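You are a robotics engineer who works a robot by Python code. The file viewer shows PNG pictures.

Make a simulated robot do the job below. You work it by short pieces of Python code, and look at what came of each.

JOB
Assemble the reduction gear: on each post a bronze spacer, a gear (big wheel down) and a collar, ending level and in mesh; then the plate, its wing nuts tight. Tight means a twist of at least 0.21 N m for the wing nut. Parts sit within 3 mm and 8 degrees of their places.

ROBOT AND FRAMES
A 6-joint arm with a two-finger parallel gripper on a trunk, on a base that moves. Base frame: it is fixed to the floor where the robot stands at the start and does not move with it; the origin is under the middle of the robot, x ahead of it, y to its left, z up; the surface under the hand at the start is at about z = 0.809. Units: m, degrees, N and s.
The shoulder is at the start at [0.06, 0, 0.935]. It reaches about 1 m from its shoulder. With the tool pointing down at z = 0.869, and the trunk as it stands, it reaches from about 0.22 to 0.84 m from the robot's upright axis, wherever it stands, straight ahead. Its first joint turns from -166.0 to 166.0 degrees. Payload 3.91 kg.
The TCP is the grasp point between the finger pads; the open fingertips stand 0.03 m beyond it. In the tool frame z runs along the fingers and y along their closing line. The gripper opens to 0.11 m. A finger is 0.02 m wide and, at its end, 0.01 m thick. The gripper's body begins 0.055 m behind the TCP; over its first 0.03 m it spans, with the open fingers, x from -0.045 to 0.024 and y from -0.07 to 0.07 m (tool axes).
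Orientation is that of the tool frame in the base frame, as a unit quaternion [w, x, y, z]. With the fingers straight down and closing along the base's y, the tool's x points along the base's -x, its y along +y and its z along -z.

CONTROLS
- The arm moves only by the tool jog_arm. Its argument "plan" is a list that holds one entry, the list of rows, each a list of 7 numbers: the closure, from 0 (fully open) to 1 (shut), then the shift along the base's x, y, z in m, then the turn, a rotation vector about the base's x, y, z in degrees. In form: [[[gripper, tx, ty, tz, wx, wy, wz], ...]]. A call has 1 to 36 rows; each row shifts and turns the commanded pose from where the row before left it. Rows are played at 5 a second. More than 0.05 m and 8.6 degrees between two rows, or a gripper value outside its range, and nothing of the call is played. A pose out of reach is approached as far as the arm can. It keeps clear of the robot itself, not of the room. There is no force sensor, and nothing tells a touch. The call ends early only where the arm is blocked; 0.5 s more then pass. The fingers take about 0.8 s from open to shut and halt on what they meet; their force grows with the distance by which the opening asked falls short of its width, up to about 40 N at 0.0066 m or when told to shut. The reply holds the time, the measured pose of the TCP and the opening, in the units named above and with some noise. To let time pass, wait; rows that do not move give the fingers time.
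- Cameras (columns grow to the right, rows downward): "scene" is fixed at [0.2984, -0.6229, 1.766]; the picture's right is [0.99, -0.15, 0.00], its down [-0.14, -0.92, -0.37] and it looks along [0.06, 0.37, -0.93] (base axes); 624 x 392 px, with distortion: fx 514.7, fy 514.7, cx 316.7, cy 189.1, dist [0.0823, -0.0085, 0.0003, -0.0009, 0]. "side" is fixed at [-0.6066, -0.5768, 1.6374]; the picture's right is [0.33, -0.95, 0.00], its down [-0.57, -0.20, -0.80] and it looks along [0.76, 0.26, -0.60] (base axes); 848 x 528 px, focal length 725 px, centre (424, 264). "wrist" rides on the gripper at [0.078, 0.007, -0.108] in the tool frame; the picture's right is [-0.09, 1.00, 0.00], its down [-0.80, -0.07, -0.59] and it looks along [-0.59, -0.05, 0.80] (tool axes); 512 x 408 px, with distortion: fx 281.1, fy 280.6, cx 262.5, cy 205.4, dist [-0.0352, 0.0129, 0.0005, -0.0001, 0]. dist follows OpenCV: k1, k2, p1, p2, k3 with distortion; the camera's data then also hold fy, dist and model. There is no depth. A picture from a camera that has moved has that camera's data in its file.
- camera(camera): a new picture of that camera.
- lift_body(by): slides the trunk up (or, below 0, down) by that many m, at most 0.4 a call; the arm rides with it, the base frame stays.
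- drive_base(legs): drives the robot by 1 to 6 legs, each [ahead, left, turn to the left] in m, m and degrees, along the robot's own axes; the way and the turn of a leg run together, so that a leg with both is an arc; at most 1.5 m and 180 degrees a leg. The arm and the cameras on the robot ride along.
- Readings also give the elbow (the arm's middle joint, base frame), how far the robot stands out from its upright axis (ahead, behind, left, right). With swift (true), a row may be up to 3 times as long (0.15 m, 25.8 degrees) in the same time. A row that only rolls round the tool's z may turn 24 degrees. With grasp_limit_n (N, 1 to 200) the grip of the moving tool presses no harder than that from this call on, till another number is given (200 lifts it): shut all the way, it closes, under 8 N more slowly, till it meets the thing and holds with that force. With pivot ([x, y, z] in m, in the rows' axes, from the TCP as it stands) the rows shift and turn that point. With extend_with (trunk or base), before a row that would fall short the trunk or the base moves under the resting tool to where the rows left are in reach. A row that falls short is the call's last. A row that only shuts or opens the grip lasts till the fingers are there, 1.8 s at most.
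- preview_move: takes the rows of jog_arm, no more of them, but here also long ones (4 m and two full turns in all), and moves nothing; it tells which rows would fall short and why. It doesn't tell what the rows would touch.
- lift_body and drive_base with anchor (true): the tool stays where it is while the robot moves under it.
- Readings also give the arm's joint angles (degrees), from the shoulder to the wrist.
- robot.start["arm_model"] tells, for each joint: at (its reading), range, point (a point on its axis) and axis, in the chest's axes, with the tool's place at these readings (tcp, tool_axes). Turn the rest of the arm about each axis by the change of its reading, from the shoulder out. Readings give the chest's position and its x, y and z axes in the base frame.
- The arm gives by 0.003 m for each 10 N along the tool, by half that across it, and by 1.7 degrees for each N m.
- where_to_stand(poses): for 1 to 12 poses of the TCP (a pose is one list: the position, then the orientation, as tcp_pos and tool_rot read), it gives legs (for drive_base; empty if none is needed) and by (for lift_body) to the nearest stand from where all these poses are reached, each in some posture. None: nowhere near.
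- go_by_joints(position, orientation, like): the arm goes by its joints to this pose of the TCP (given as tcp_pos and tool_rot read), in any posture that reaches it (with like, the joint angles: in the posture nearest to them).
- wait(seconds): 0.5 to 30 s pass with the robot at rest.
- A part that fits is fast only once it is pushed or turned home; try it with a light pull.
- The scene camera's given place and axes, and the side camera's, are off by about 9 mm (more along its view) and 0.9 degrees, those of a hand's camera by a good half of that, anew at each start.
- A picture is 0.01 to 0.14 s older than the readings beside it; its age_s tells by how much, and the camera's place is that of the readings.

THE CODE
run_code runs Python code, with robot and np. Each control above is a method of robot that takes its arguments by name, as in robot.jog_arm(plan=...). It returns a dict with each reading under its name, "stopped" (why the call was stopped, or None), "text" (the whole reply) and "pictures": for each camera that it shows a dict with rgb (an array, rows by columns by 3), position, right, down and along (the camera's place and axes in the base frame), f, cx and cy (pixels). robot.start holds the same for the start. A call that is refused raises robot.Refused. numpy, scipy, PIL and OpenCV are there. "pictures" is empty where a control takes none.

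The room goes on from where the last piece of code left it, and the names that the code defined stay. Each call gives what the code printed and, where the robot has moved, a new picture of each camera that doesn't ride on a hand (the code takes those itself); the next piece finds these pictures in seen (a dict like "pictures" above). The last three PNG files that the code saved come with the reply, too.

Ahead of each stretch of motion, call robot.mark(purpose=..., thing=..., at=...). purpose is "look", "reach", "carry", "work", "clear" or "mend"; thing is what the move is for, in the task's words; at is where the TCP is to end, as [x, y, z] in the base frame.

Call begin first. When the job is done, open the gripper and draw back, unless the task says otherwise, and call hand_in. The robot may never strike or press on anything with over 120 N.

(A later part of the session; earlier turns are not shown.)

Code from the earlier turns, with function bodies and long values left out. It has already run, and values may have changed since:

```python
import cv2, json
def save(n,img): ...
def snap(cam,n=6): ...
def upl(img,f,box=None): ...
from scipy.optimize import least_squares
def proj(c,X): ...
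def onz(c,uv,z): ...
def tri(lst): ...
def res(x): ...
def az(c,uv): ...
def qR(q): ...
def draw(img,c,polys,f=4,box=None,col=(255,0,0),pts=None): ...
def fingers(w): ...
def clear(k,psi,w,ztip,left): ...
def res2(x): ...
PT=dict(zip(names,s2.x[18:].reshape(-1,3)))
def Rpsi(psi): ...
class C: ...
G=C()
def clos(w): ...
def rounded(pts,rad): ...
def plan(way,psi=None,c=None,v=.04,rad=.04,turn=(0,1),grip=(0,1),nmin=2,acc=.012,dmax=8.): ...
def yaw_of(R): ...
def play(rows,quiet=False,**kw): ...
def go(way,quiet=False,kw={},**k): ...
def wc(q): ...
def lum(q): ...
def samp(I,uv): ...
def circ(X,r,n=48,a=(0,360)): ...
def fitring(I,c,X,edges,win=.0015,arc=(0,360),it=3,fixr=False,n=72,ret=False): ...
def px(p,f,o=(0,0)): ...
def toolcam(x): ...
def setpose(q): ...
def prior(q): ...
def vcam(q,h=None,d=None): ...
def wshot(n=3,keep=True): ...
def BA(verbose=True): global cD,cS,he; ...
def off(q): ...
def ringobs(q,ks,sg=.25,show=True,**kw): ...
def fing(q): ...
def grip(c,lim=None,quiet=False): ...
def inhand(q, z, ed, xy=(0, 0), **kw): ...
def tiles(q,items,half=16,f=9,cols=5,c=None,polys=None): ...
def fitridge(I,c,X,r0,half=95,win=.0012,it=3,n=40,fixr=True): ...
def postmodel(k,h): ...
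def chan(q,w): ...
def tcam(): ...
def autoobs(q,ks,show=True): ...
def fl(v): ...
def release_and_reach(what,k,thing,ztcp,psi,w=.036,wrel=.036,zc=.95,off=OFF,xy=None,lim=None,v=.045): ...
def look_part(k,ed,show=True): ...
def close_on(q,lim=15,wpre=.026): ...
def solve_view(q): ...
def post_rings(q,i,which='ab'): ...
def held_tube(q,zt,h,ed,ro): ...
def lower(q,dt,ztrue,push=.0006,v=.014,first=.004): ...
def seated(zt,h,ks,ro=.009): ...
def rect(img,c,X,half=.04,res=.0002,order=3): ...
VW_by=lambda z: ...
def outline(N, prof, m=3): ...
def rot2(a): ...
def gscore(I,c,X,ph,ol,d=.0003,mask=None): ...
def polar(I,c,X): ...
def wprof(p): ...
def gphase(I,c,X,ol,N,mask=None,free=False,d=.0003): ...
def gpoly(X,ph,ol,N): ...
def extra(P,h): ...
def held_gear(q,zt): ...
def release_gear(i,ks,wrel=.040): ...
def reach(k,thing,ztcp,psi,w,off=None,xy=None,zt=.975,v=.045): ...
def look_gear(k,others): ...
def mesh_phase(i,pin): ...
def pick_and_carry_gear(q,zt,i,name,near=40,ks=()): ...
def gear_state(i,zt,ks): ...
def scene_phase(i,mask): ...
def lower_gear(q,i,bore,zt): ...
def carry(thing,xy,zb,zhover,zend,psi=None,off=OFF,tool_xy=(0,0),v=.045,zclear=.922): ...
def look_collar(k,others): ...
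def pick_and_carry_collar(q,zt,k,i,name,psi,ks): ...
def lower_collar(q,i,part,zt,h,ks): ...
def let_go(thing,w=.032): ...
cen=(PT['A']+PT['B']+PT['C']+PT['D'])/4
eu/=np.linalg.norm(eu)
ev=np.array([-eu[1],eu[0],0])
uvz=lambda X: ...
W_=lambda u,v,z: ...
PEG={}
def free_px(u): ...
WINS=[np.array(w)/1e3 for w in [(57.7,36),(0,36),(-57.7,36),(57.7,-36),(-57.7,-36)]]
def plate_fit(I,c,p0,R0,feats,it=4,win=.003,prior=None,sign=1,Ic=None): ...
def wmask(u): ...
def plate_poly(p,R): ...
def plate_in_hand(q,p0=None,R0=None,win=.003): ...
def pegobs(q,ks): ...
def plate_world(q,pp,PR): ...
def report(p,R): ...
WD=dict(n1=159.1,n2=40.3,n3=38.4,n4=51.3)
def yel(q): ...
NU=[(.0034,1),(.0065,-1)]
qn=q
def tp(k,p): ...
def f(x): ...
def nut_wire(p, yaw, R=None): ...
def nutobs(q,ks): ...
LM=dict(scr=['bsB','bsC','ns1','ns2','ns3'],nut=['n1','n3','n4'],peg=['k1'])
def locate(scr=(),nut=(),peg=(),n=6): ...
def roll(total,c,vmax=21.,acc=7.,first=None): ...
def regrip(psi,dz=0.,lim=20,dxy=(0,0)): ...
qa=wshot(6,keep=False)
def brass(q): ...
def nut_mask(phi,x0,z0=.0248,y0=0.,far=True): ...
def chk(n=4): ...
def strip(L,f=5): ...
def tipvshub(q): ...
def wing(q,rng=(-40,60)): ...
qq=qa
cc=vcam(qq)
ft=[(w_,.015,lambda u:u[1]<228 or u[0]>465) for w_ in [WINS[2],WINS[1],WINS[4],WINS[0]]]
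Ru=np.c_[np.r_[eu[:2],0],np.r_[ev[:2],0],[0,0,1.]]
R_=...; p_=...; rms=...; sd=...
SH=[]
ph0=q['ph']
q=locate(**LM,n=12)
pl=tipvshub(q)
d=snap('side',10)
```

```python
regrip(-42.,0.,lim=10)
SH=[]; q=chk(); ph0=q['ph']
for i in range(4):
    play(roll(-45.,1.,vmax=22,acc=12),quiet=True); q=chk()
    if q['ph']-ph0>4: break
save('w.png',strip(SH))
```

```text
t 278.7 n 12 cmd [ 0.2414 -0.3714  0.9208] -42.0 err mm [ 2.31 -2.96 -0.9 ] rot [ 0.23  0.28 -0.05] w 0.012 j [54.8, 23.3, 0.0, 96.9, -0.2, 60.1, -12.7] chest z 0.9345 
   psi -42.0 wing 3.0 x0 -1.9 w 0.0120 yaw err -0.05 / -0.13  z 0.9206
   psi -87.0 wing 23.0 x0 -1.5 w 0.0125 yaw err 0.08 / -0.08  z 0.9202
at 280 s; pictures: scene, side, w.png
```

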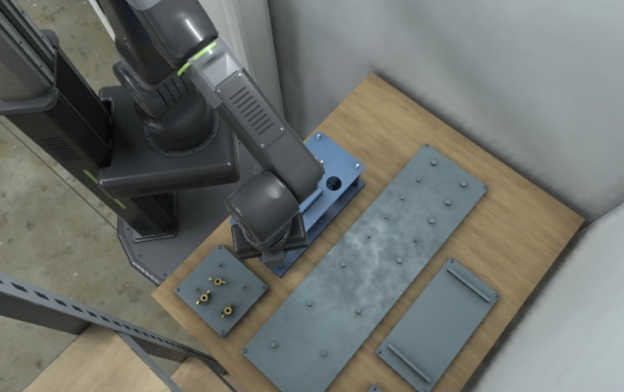

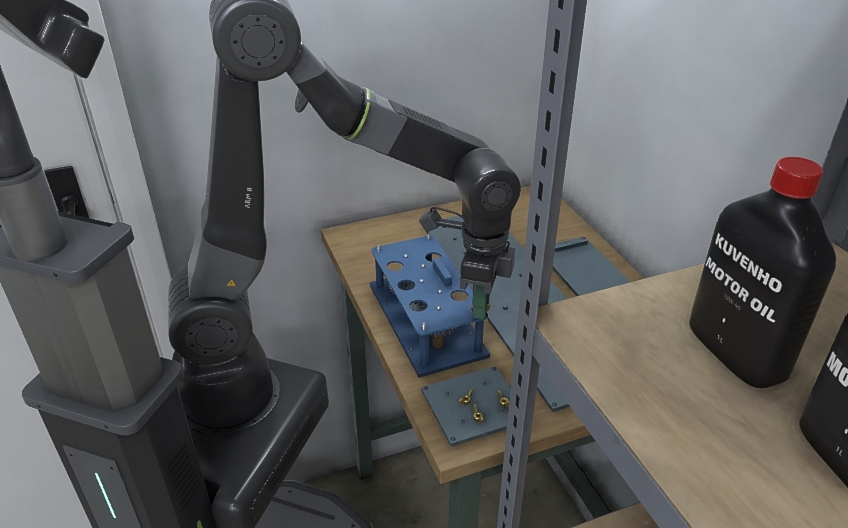

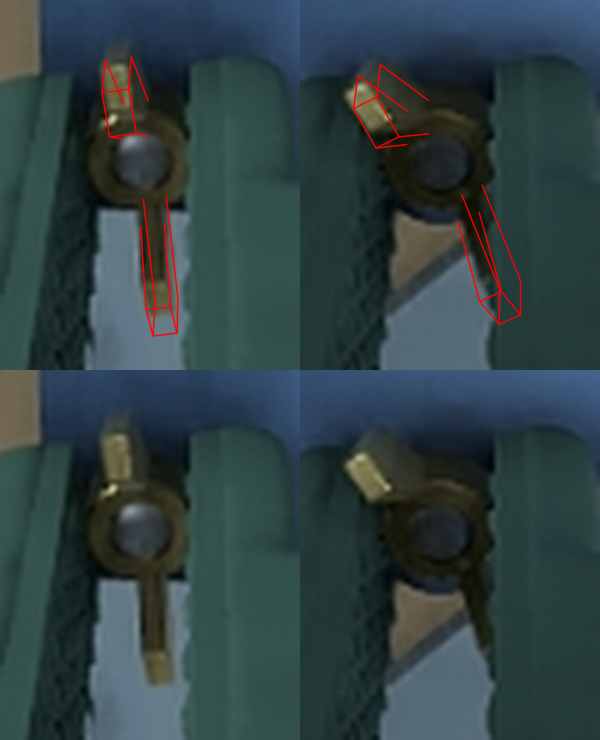

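```python
def camyaw(q):
    # true yaw of the hand from the plate's features and screws
    import io,contextlib
    c=vcam(q); q['o']={}
    for k in ['A','B','C','D','P1','P2','P3','P4','P5']:
        u=proj(c,PT[k])
        if 6<u[0]<505 and 6<u[1]<222 and not (180<u[0]<305 and u[1]>140):
            X,rs,rms=fitring(q['I'],c,PT[k],[(.002,-1)],win=.0012); q['o'][k]=(proj(c,X),.3)
    with contextlib.redirect_stdout(io.StringIO()):
        autoobs(q,[k for k in ['ns2','ns3'] if free_px(proj(c,PT[k]))]); nutobs(q,[k for k in LEFT if free_px(proj(c,PT[k]))]); pegobs(q,['k1'])
    print('   ',list(q['o']),end=' '); solve_view(q)
LEFT=['n1','n3','n4']
camyaw(q)
for i in range(2):
    play([[1.,0,0,0,0,0,-3.],[1.,0,0,0,0,0,-3.]],quiet=True,grasp_limit_n=15); q=chk(6); camyaw(q)
    if G.last['width']>.0135: break
save('w.png',strip(SH,6))
```

```text
['D', 'P5', 'ns3', 'n1', 'n3', 'n4', 'k1'] view rms 0.20 true-cmd [ 1.42 -1.54 -0.43] -tcp [-0.49  1.52  0.87] rot [-0.08  0.17 -0.02]
   psi -93.0 wing 24.0 x0 -0.9 w 0.0123 yaw err 0.49 / 0.34  z 0.9204
    ['D', 'P5', 'ns3', 'n1', 'n3', 'n4', 'k1'] view rms 0.23 true-cmd [ 1.42 -1.57 -0.5 ] -tcp [-0.49  1.48  0.8 ] rot [-0.1   0.28  0.47]
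   psi -99.0 wing 23.0 x0 -1.5 w 0.0123 yaw err 0.49 / 0.14  z 0.9211
    ['D', 'P5', 'ns3', 'n1', 'n3', 'k1'] view rms 0.23 true-cmd [ 1.27 -1.56 -0.48] -tcp [-0.04  0.6  -0.28] rot [-0.04  0.12  0.31]
at 281 s; pictures: scene, side, w.png
```

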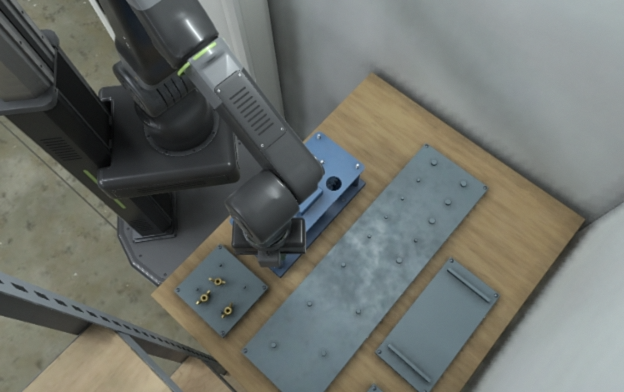

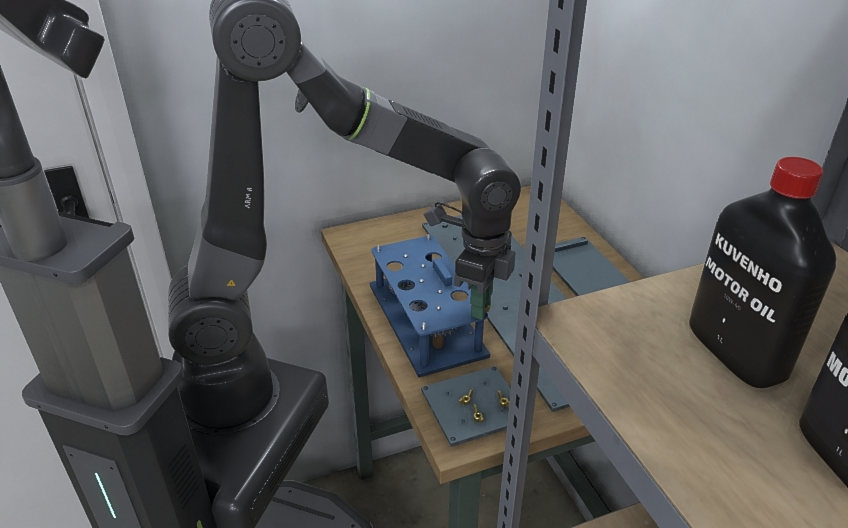

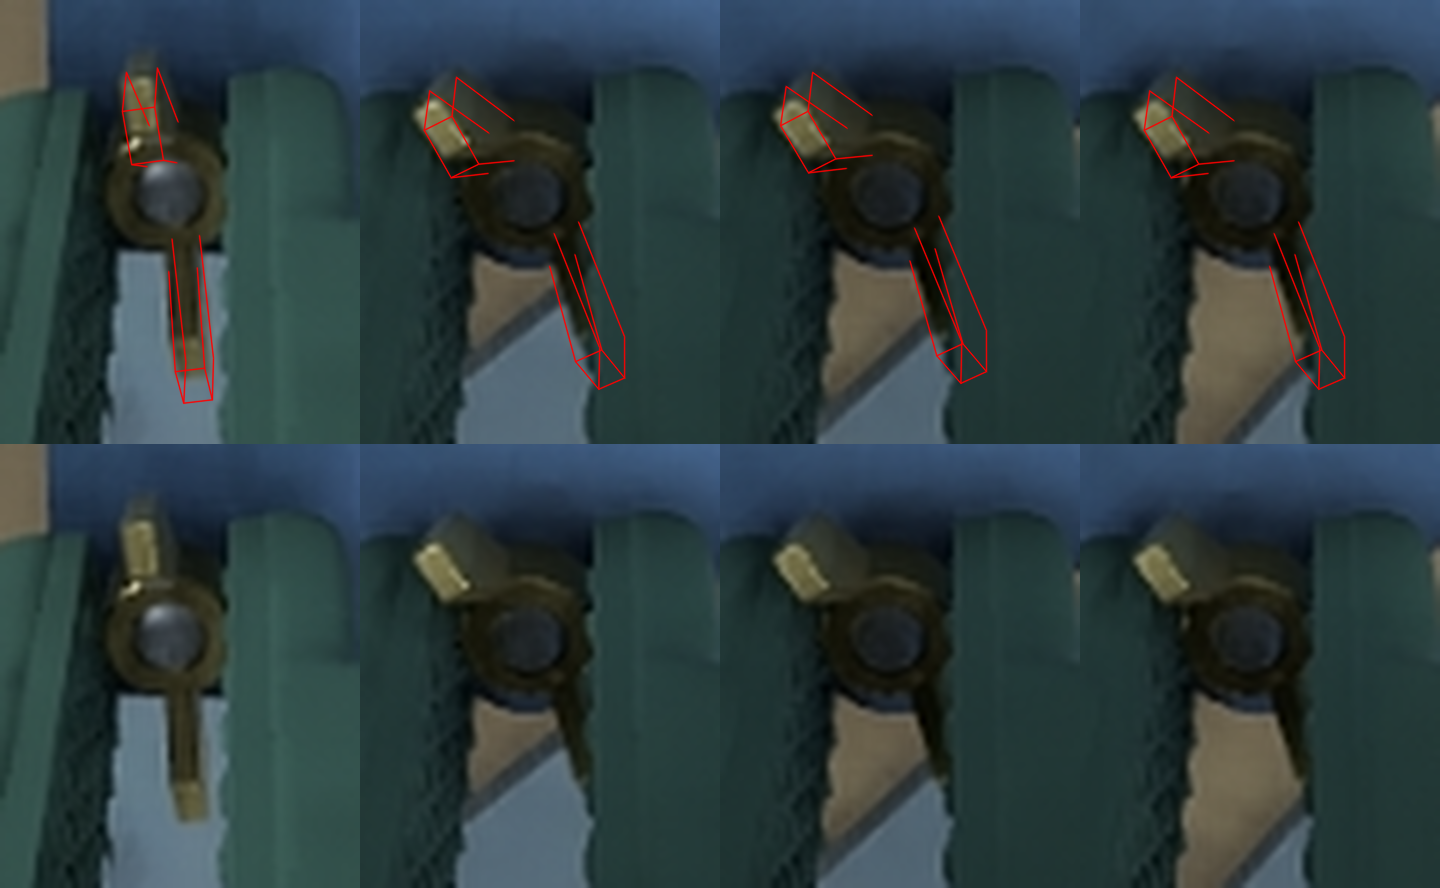

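```python
SH=[SH[-1]]
for i in range(4):
    play([[1.,0,0,0,0,0,-5.],[1.,0,0,0,0,0,-5.]],quiet=True); q=chk(6); camyaw(q)
    if G.last['width']>.0131 or G.rerr[2]>.9: break
save('w.png',strip(SH,5))
```

```text
psi -109.0 wing 24.0 x0 -1.1 w 0.0124 yaw err 0.20 / 0.10  z 0.9208
    ['D', 'P5', 'ns3', 'n1', 'n3', 'k1'] view rms 0.19 true-cmd [ 1.14 -1.55 -0.62] -tcp [ 0.03  0.61 -0.42] rot [-0.02 -0.04  0.12]
   psi -119.0 wing 23.5 x0 -0.9 w 0.0124 yaw err 0.34 / 0.07  z 0.9203
    ['D', 'P5', 'n1', 'k1'] view rms 0.16 true-cmd [ 1.18 -1.52 -0.56] -tcp [ 0.08  0.54 -0.36] rot [-0.1   0.15  0.21]
   psi -129.0 wing 23.0 x0 -1.5 w 0.0124 yaw err 0.44 / 0.21  z 0.9208
    ['D', 'P4', 'P5', 'k1'] view rms 0.13 true-cmd [ 1.14 -1.4  -0.65] -tcp [ 0.14  0.55 -0.45] rot [-0.23  0.01  0.41]
   psi -139.0 wing 24.0 x0 -1.1 w 0.0124 yaw err 0.47 / 0.56  z 0.9204
    ['D', 'P4', 'P5'] view rms 0.19 true-cmd [ 1.21 -1.43 -0.41] -tcp [ 0.1   0.53 -0.21] rot [-0.07  0.15  0.53]
at 284 s; pictures: scene, side, w.png
```

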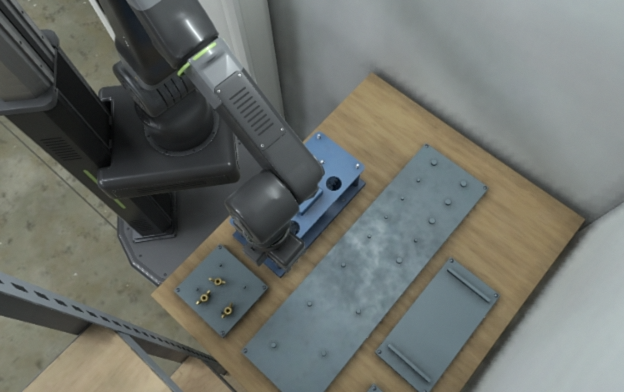

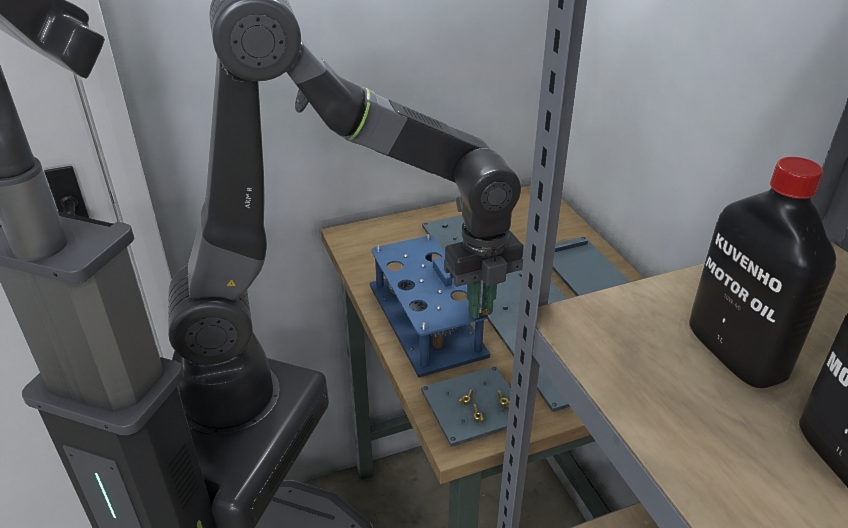

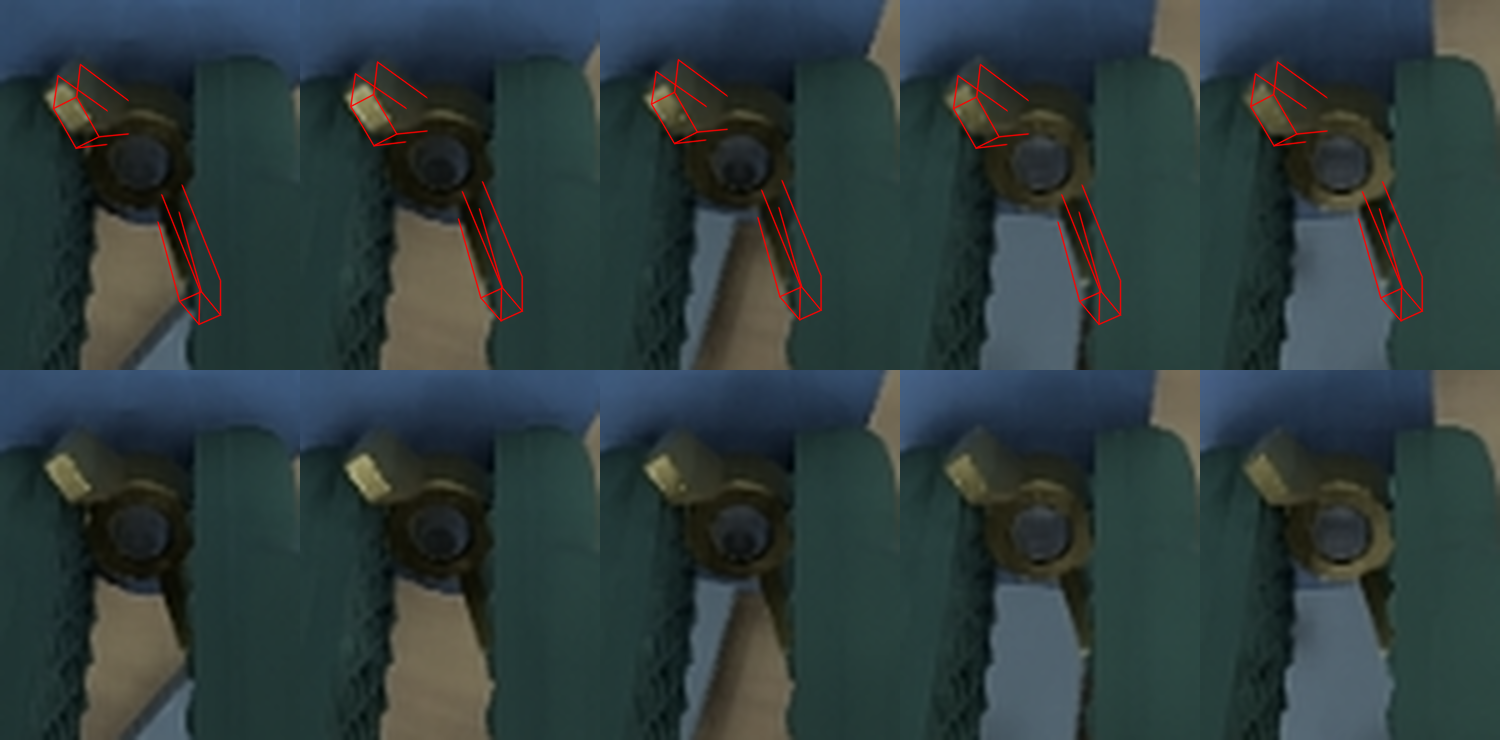

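```python
SH=[SH[-1]]
for i in range(2):
    play([[1.,0,0,0,0,0,-6.],[1.,0,0,0,0,0,-6.]],quiet=True); q=chk(6); camyaw(q)
    if G.last['width']>.0131 or G.rerr[2]>.9: break
save('w.png',strip(SH,6))
```

```text
psi -151.0 wing 23.5 x0 -0.9 w 0.0126 yaw err 0.66 / 0.34  z 0.9206
    ['D', 'P4', 'P5'] view rms 0.10 true-cmd [ 1.18 -1.44 -0.54] -tcp [ 0.17  0.41 -0.34] rot [-0.01  0.09  0.38]
   psi -163.0 wing 24.0 x0 -1.7 w 0.0126 yaw err 0.25 / 0.12  z 0.9209
    ['P3', 'P4', 'P5'] view rms 0.10 true-cmd [ 0.71 -0.97 -1.38] -tcp [-0.2   0.89 -1.18] rot [-0.09 -0.03  0.16]
at 285 s; pictures: scene, side, w.png
```

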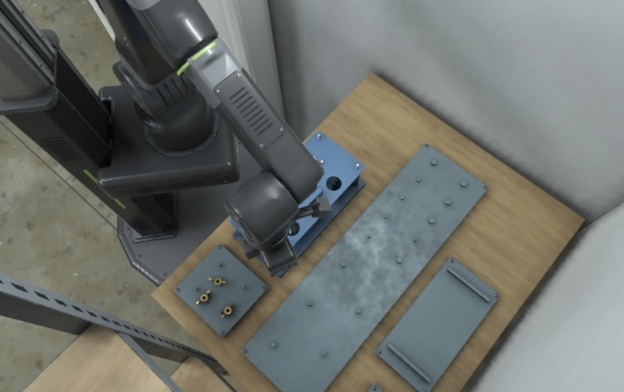

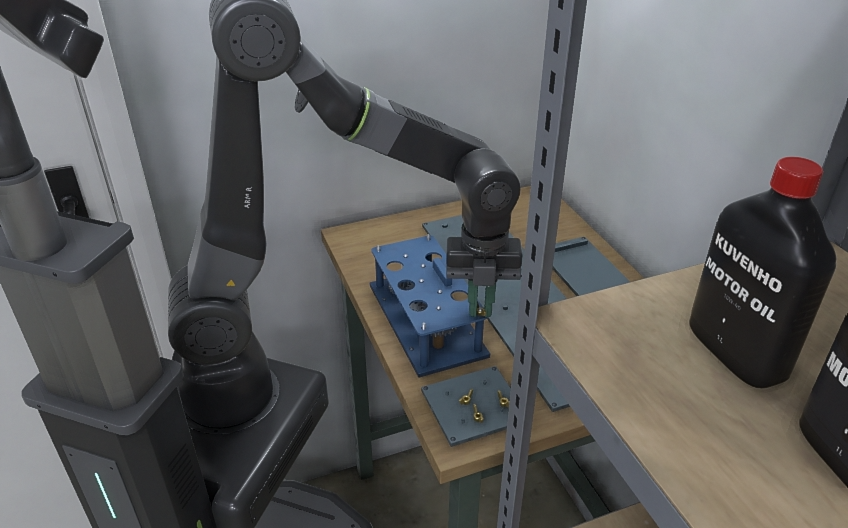

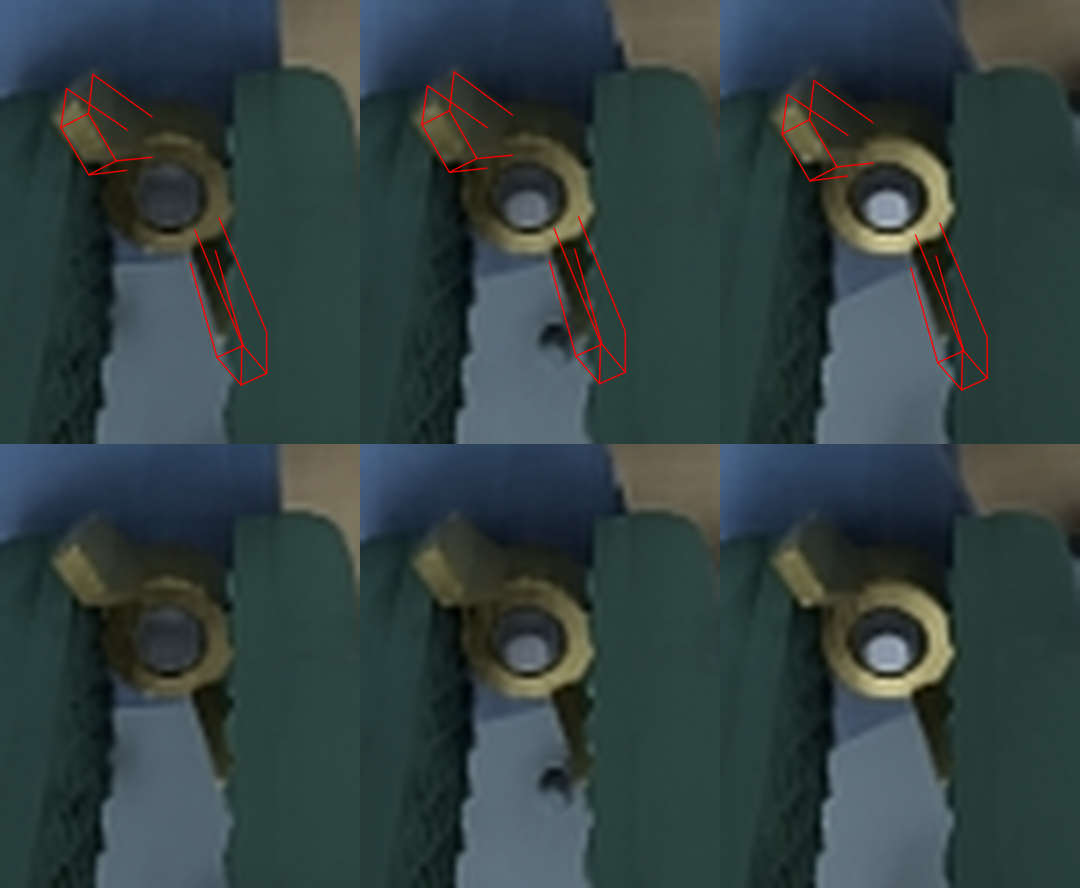

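```python
SH=[SH[-1]]
for i in range(4):
    play([[1.,0,0,0,0,0,-7.],[1.,0,0,0,0,0,-7.]],quiet=True); q=chk(6); camyaw(q)
    if G.last['width']>.0133 or G.rerr[2]>1.0: break
save('w.png',strip(SH,5))
```

```text
psi -177.0 wing 25.0 x0 -1.1 w 0.0126 yaw err 0.55 / 0.38  z 0.9208
    ['P3', 'P4', 'P5', 'n4'] view rms 0.19 true-cmd [ 0.8  -1.22 -0.99] -tcp [-0.11  0.64 -0.69] rot [0.12 0.1  0.36]
   psi -191.0 wing 25.5 x0 -0.7 w 0.0127 yaw err 0.90 / 0.71  z 0.9200
    ['P3', 'P4', 'P5', 'n4'] view rms 0.12 true-cmd [ 0.73 -1.4  -0.84] -tcp [-0.17  0.36 -0.54] rot [0.17 0.12 0.63]
   psi -205.0 wing 25.5 x0 -0.5 w 0.0127 yaw err 0.87 / 0.72  z 0.9200
    ['P3', 'P4', 'P5', 'n1', 'n3', 'n4'] view rms 0.15 true-cmd [ 0.78 -1.12 -0.96] -tcp [-0.13 -0.06  0.64] rot [0.02 0.13 0.69]
   psi -219.0 wing 25.5 x0 -0.3 w 0.0127 yaw err 0.93 / 0.77  z 0.9199
    ['P2', 'P4', 'n1', 'n3', 'n4'] view rms 0.16 true-cmd [ 0.85 -1.65 -0.45] -tcp [-0.16 -0.59  1.15] rot [0.15 0.03 0.62]
at 289 s; pictures: scene, side, w.png
```

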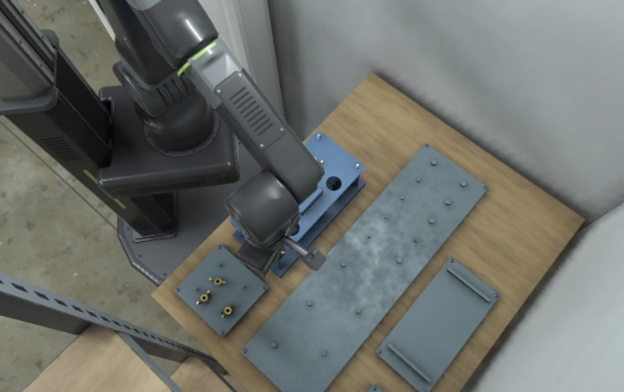

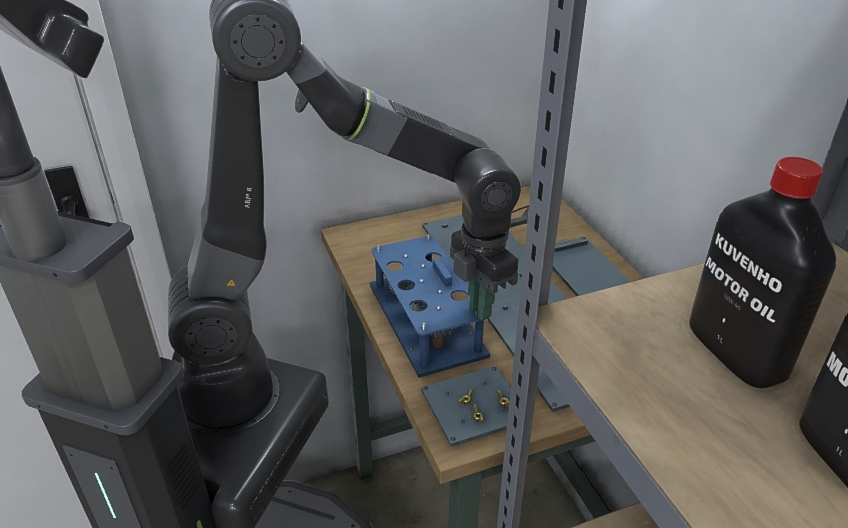

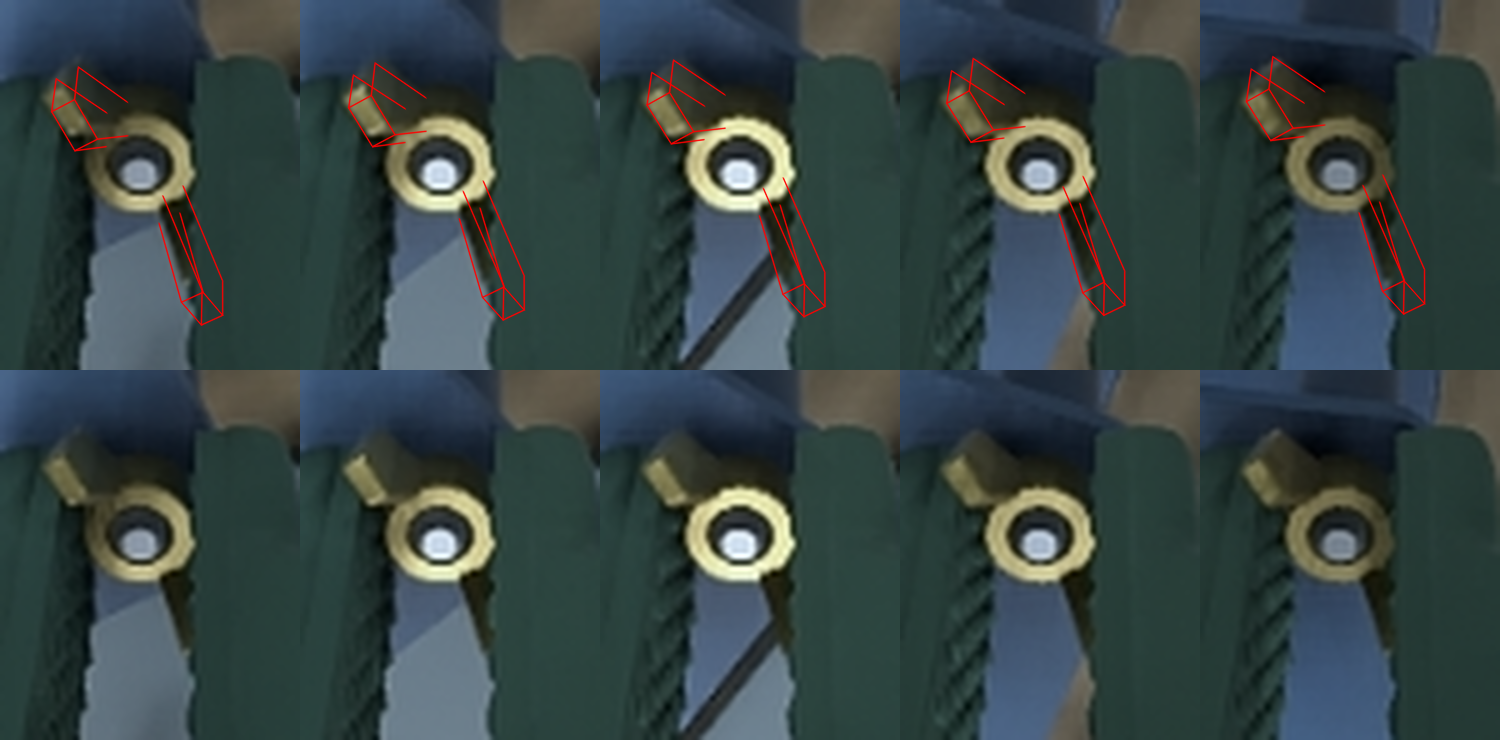

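```python
def relrot(q0,q1,mask=None):
    # small rigid motion of the hand between two pictures, from the flow on the plate and trays
    I0=q0['I'].astype(np.float32); I1=q1['I'].astype(np.float32); c0=vcam(q0)
    ks=[k for k in ['A','B','C','D','P1','P2','P3','P4','P5','bsA','bsB','bsC','bsD','ns1','ns2','ns3','ts1','ts2','ts3']+LEFT]; X=[PT[k] for k in ks]+[v[0] for v in PEG.values()]
    m=np.zeros(I0.shape,np.uint8); m[6:215,6:-6]=255; m[135:,165:325]=0
    n8=lambda I:np.clip(I*(110/np.median(I[:215])),0,255).astype(np.uint8)
    p0=cv2.goodFeaturesToTrack(n8(I0),150,.01,7,mask=m); p1,st,er=cv2.calcOpticalFlowPyrLK(n8(I0),n8(I1),p0,None,winSize=(13,13),maxLevel=1)
    p0=p0[st[:,0]==1,0]; p1=p1[st[:,0]==1,0]
    Xa=onz(c0,p0,.8878); U=np.array([uvz(x) for x in Xa]); on=(np.abs(U[:,0])<.126)&(np.abs(U[:,1])<.062); X=np.where(on[:,None],Xa,onz(c0,p0,.81))
    d0=q0.get('d',np.zeros(6))
    s_=least_squares(lambda d:np.r_[((proj(vcam(q0,None,d0+d),X)-p1)/.1).ravel(),d/[.001,.001,.001,.003,.003,.03]],np.zeros(6),loss='cauchy',x_scale=1e-3)
    return s_.x,np.median(np.abs(s_.fun))*.1,len(X)
def release(w=.032):
    q0=wshot(8,keep=False); e0=G.rerr[2]
    let_go('wing nut',w); q1=wshot(8,keep=False)
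    d,rms,n=relrot(q0,q1); print('spring-back %.2f deg by picture (%d points, %.2f px), %.2f by readings -> %.2f N m'%(-np.degrees(d[5]),n,rms,e0-G.rerr[2],-np.degrees(d[5])/1.7),np.round(d[:3]*1e3,2),np.round(np.degrees(d[3:5]),2),'w',G.last['width'])
    return q0,q1
q0,q1=release()
save('w.png',upl(q1['rgb'],2))
save('w2.png',np.hstack([upl(z_['rgb'],10,(215,135,290,210)) for z_ in (q0,q1)]))
print(PEG); print(robot.start['arm_model'])
```

```text
spring-back 0.66 deg by picture (64 points, 0.07 px), 0.58 by readings -> 0.39 N m [ 0.44 -0.12  0.53] [0.08 0.01] w 0.0317
{'k1': (array([ 0.3615, -0.3888,  0.814 ]), np.float64(0.004100150276694542)), 'k2': (array([ 0.4209, -0.3412,  0.8124]), np.float64(0.0027238500833287023)), 'k3': (array([ 0.4608, -0.3076,  0.812 ]), np.float64(0.0025670471232467165)), 'k4': (array([ 0.4674, -0.3957,  0.8131]), np.float64(0.005659262448859092)), 'k5': (array([ 0.3749, -0.4783,  0.8122]), 0.004), 'k6': (array([ 0.2891, -0.4512,  0.8134]), np.float64(0.004164116551268239)), 'k7': (array([ 0.4993, -0.2737,  0.8131]), np.float64(0.0027884136981141056)), 'k8': (array([ 0.5072, -0.3621,  0.8125]), np.float64(0.0026600275330562104))}
{'at': [43.94, 10.7, 0.0, 71.52, 0.0, 97.79, -43.95], 'range': [[-164.0, 164.0], [-84.0, 118.0], [0.0, 0.0], [2.0, 152.0], [-164.0, 164.0], [-115.0, 115.0], [-172.0, 172.0]], 'point': [[0.0599, 0.0006, -0.1799], [0.0599, 0.0007, 0.0001], [0.0771, -0.0158, 0.1269], [0.0819, -0.0202, 0.432], [0.169, -0.1042, 0.3981], [0.2984, -0.3193, 0.4315], [0.2984, -0.3194, 0.3615]], 'axis': [[0.0001, -0.0008, -1.0], [0.6939, 0.72, -0.0004], [0.0, 0.0, 0.0], [0.6939, 0.72, -0.0004], [0.7134, -0.6874, 0.1361], [0.694, 0.72, -0.0005], [0.0, -0.0007, -1.0]], 'slides': [False, False, False, False, False, False, False], 'tcp': [0.2984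, -0.3195, 0.2265], 'tool_axes': [[-1.0, -0.0001, 0.0], [-0.0001, 1.0, -0.0007], [0.0, -0.0007, -1.0]]}
at 289 s; pictures: scene, side, w.png, w2.png
```

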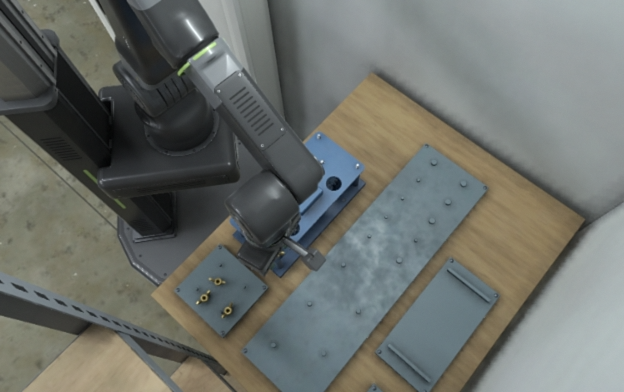

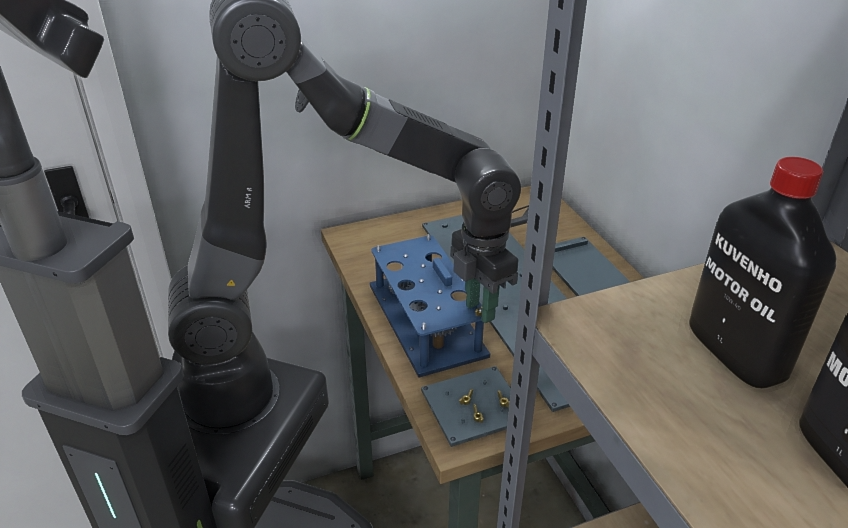

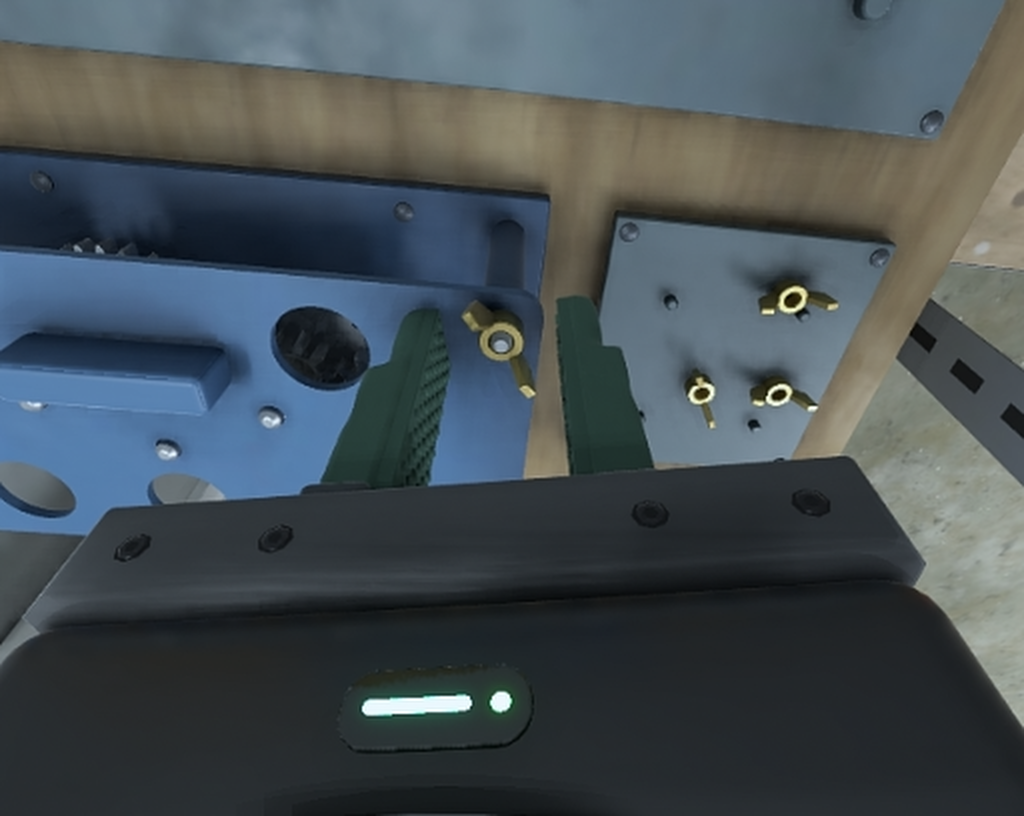

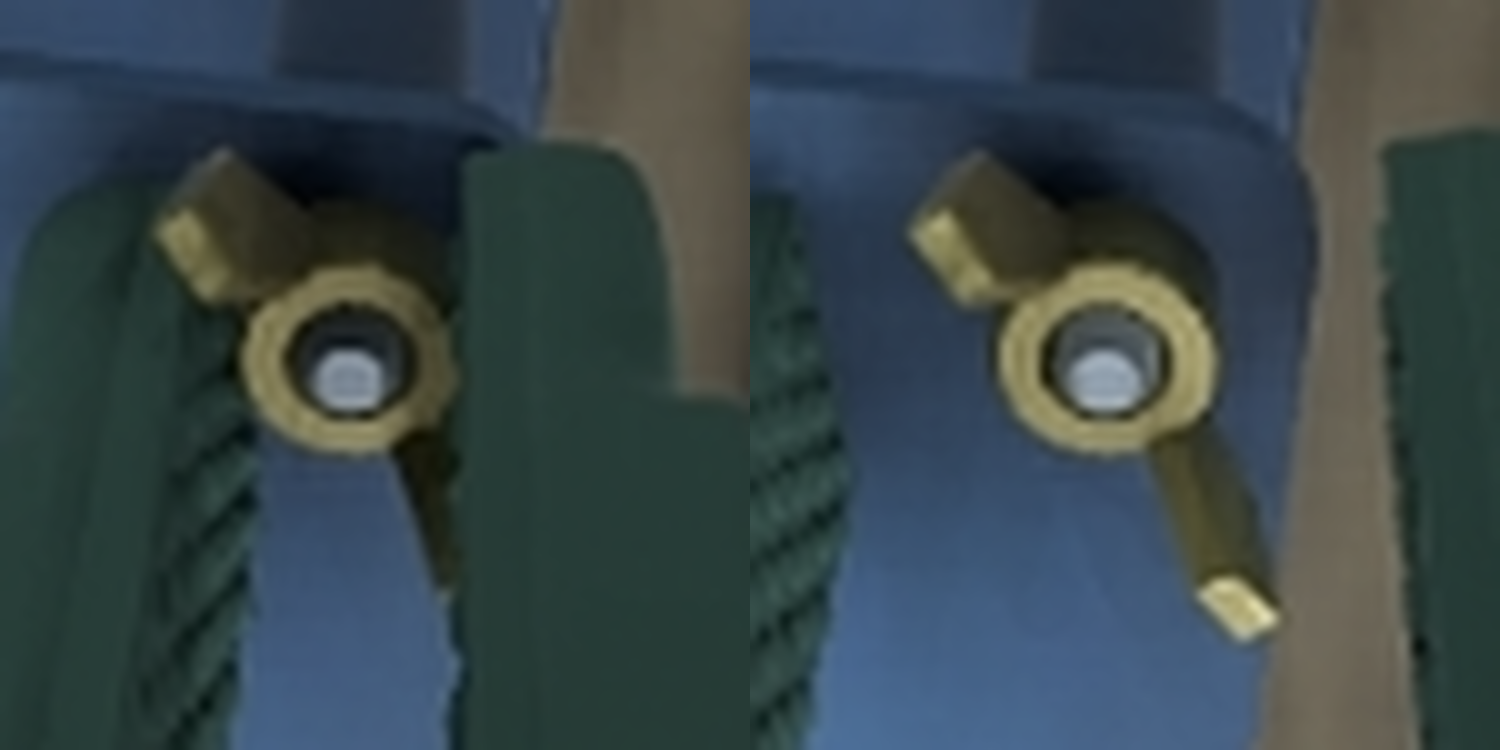

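```python
q1=locate(scr=['bsC','ns2'],nut=LEFT,n=10)
VV=[qn,q1]
pg={'p2':[.1728,-.403],'p4':[.1268,-.4422],'p3':[.0890,-.3975],'p1':[.1335,-.3535]}
T=[]
for v in VV:
    cc=vcam(v); T.append(tiles(v,[(k,np.r_[x,.812]) for k,x in pg.items()],half=12,f=15,cols=4,polys=[circ(np.r_[x,z],.0024) for x in pg.values() for z in (.8081,.812)])); print(v['org'])
save('t.png',np.vstack(T))
```

```text
['bsC', 'ns2', 'n1', 'n3', 'n4'] view rms 0.12 true-cmd [ 1.46 -1.14 -0.  ] -tcp [ 0.05 -0.08  1.1 ] rot [0.12 0.11 0.18]
{'p2': (array([248, 116]), array([0, 0]), 15), 'p4': (array([235,   0]), array([360,   0]), 15), 'p3': (array([355, -13]), array([720,   0]), 15), 'p1': (array([351, 110]), array([1080,    0]), 15)}
{'p2': (array([323, 139]), array([0, 0]), 15), 'p4': (array([390, 145]), array([360,   0]), 15), 'p3': (array([367, 197]), array([720,   0]), 15), 'p1': (array([305, 196]), array([1080,    0]), 15)}
at 289 s; pictures: t.png
```

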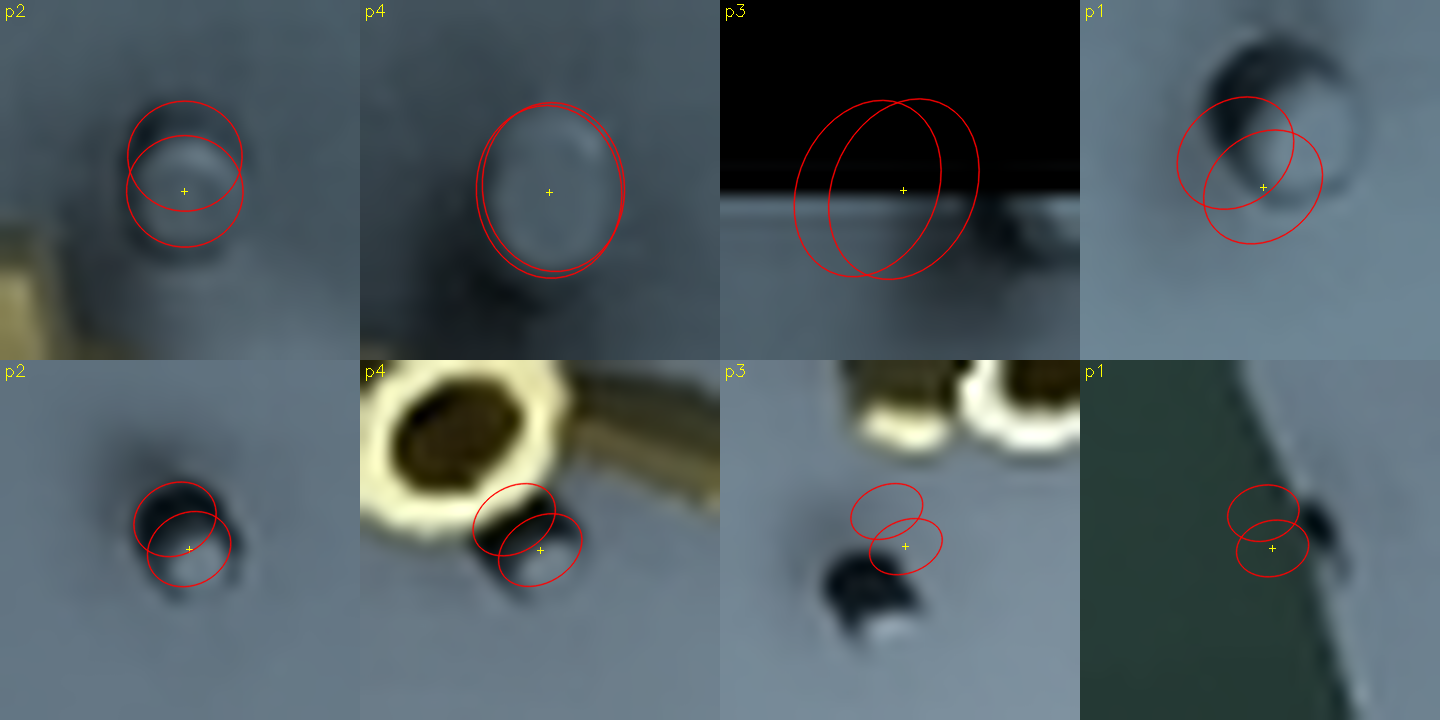

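```python
OFF=np.array([.0010,-.0010,-.0006])
def to_nut(k,psi,xoff=0.,w=.026,zt=.956,v=.04,turn0=.03,turn1=.93):
    t=np.r_[PT[k][:2],.866]-OFF-Rpsi(psi)@np.r_[xoff,0,0]
    robot.mark(purpose='reach',thing='wing nut',at=fl([t[0],t[1],.841]))
    L=(zt-G.p[2])+np.linalg.norm(t[:2]-G.p[:2])+zt-t[2]-.025
    rows=plan([np.r_[G.p[:2],zt],np.r_[t[:2],zt],t],psi=psi,c=clos(w),rad=[.016,.045],v=v,turn=(turn0/L,turn1),grip=(.04/L,.7),dmax=8.4)
    P=G.p+np.cumsum(np.array(rows)[:,1:4],0); return rows,np.c_[[uvz(p) for p in P],G.psi+np.cumsum(np.array(rows)[:,6])]
rows,tr=to_nut('n4',-128.8,xoff=-.0045); print(np.round(tr,3))
play(rows)
q=wshot(8,keep=False); c=vcam(q)
X,rs,rms=fitring(q['I'],c,PT['n4'],NU,win=.002); X,rs,rms=fitring(q['I'],c,X,NU,win=.001)
print('nut in tool',np.round(c['Rt'].T@(X-c['pt'])*1e3,2),rs,rms,np.round((X-PT['n4'])*1e3,2))
save('w.png',upl(q['rgb'],2))
p4=np.array([.1268,-.4422,.8133])+X-PT['n4']
save('w2.png',draw(q['rgb'],c,nut_wire(X,WD['n4'])+[circ(p4,.0025)],f=10,box=(205,110,305,205)))
print('peg in tool',np.round(c['Rt'].T@(p4-c['pt'])*1e3,2))
```

```text
[[  -0.112   -0.046    0.927 -219.   ]
 [  -0.112   -0.046    0.943 -219.   ]
 [  -0.121   -0.045    0.955 -214.939]
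 [  -0.137   -0.043    0.956 -206.665]
 [  -0.153   -0.042    0.956 -198.391]
 [  -0.169   -0.04     0.956 -190.117]
 [  -0.185   -0.038    0.956 -181.843]
 [  -0.201   -0.036    0.954 -173.569]
 [  -0.215   -0.034    0.948 -165.295]
 [  -0.225   -0.033    0.936 -157.021]
 [  -0.23    -0.032    0.921 -148.747]
 [  -0.231   -0.032    0.905 -140.473]
 [  -0.231   -0.032    0.889 -132.199]
 [  -0.231   -0.032    0.873 -128.8  ]
 [  -0.231   -0.032    0.867 -128.8  ]]
t 293.5 n 15 cmd [ 0.1418 -0.4375  0.8666] -128.8 err mm [ 1.18 -0.4  -1.2 ] rot [-0.15  0.05 -0.02] w 0.0287 j [70.8, 31.5, 0.0, 95.5, -0.1, 52.8, 58.0] chest z 0.9344 
nut in tool [-5.42  0.26 50.32] [0.0035 0.0063] 0.06494805453306614 [-0.72 -0.89  0.  ]
peg in tool [-13.85  -9.91  53.11]
at 293 s; pictures: scene, side, w.png, w2.png
```

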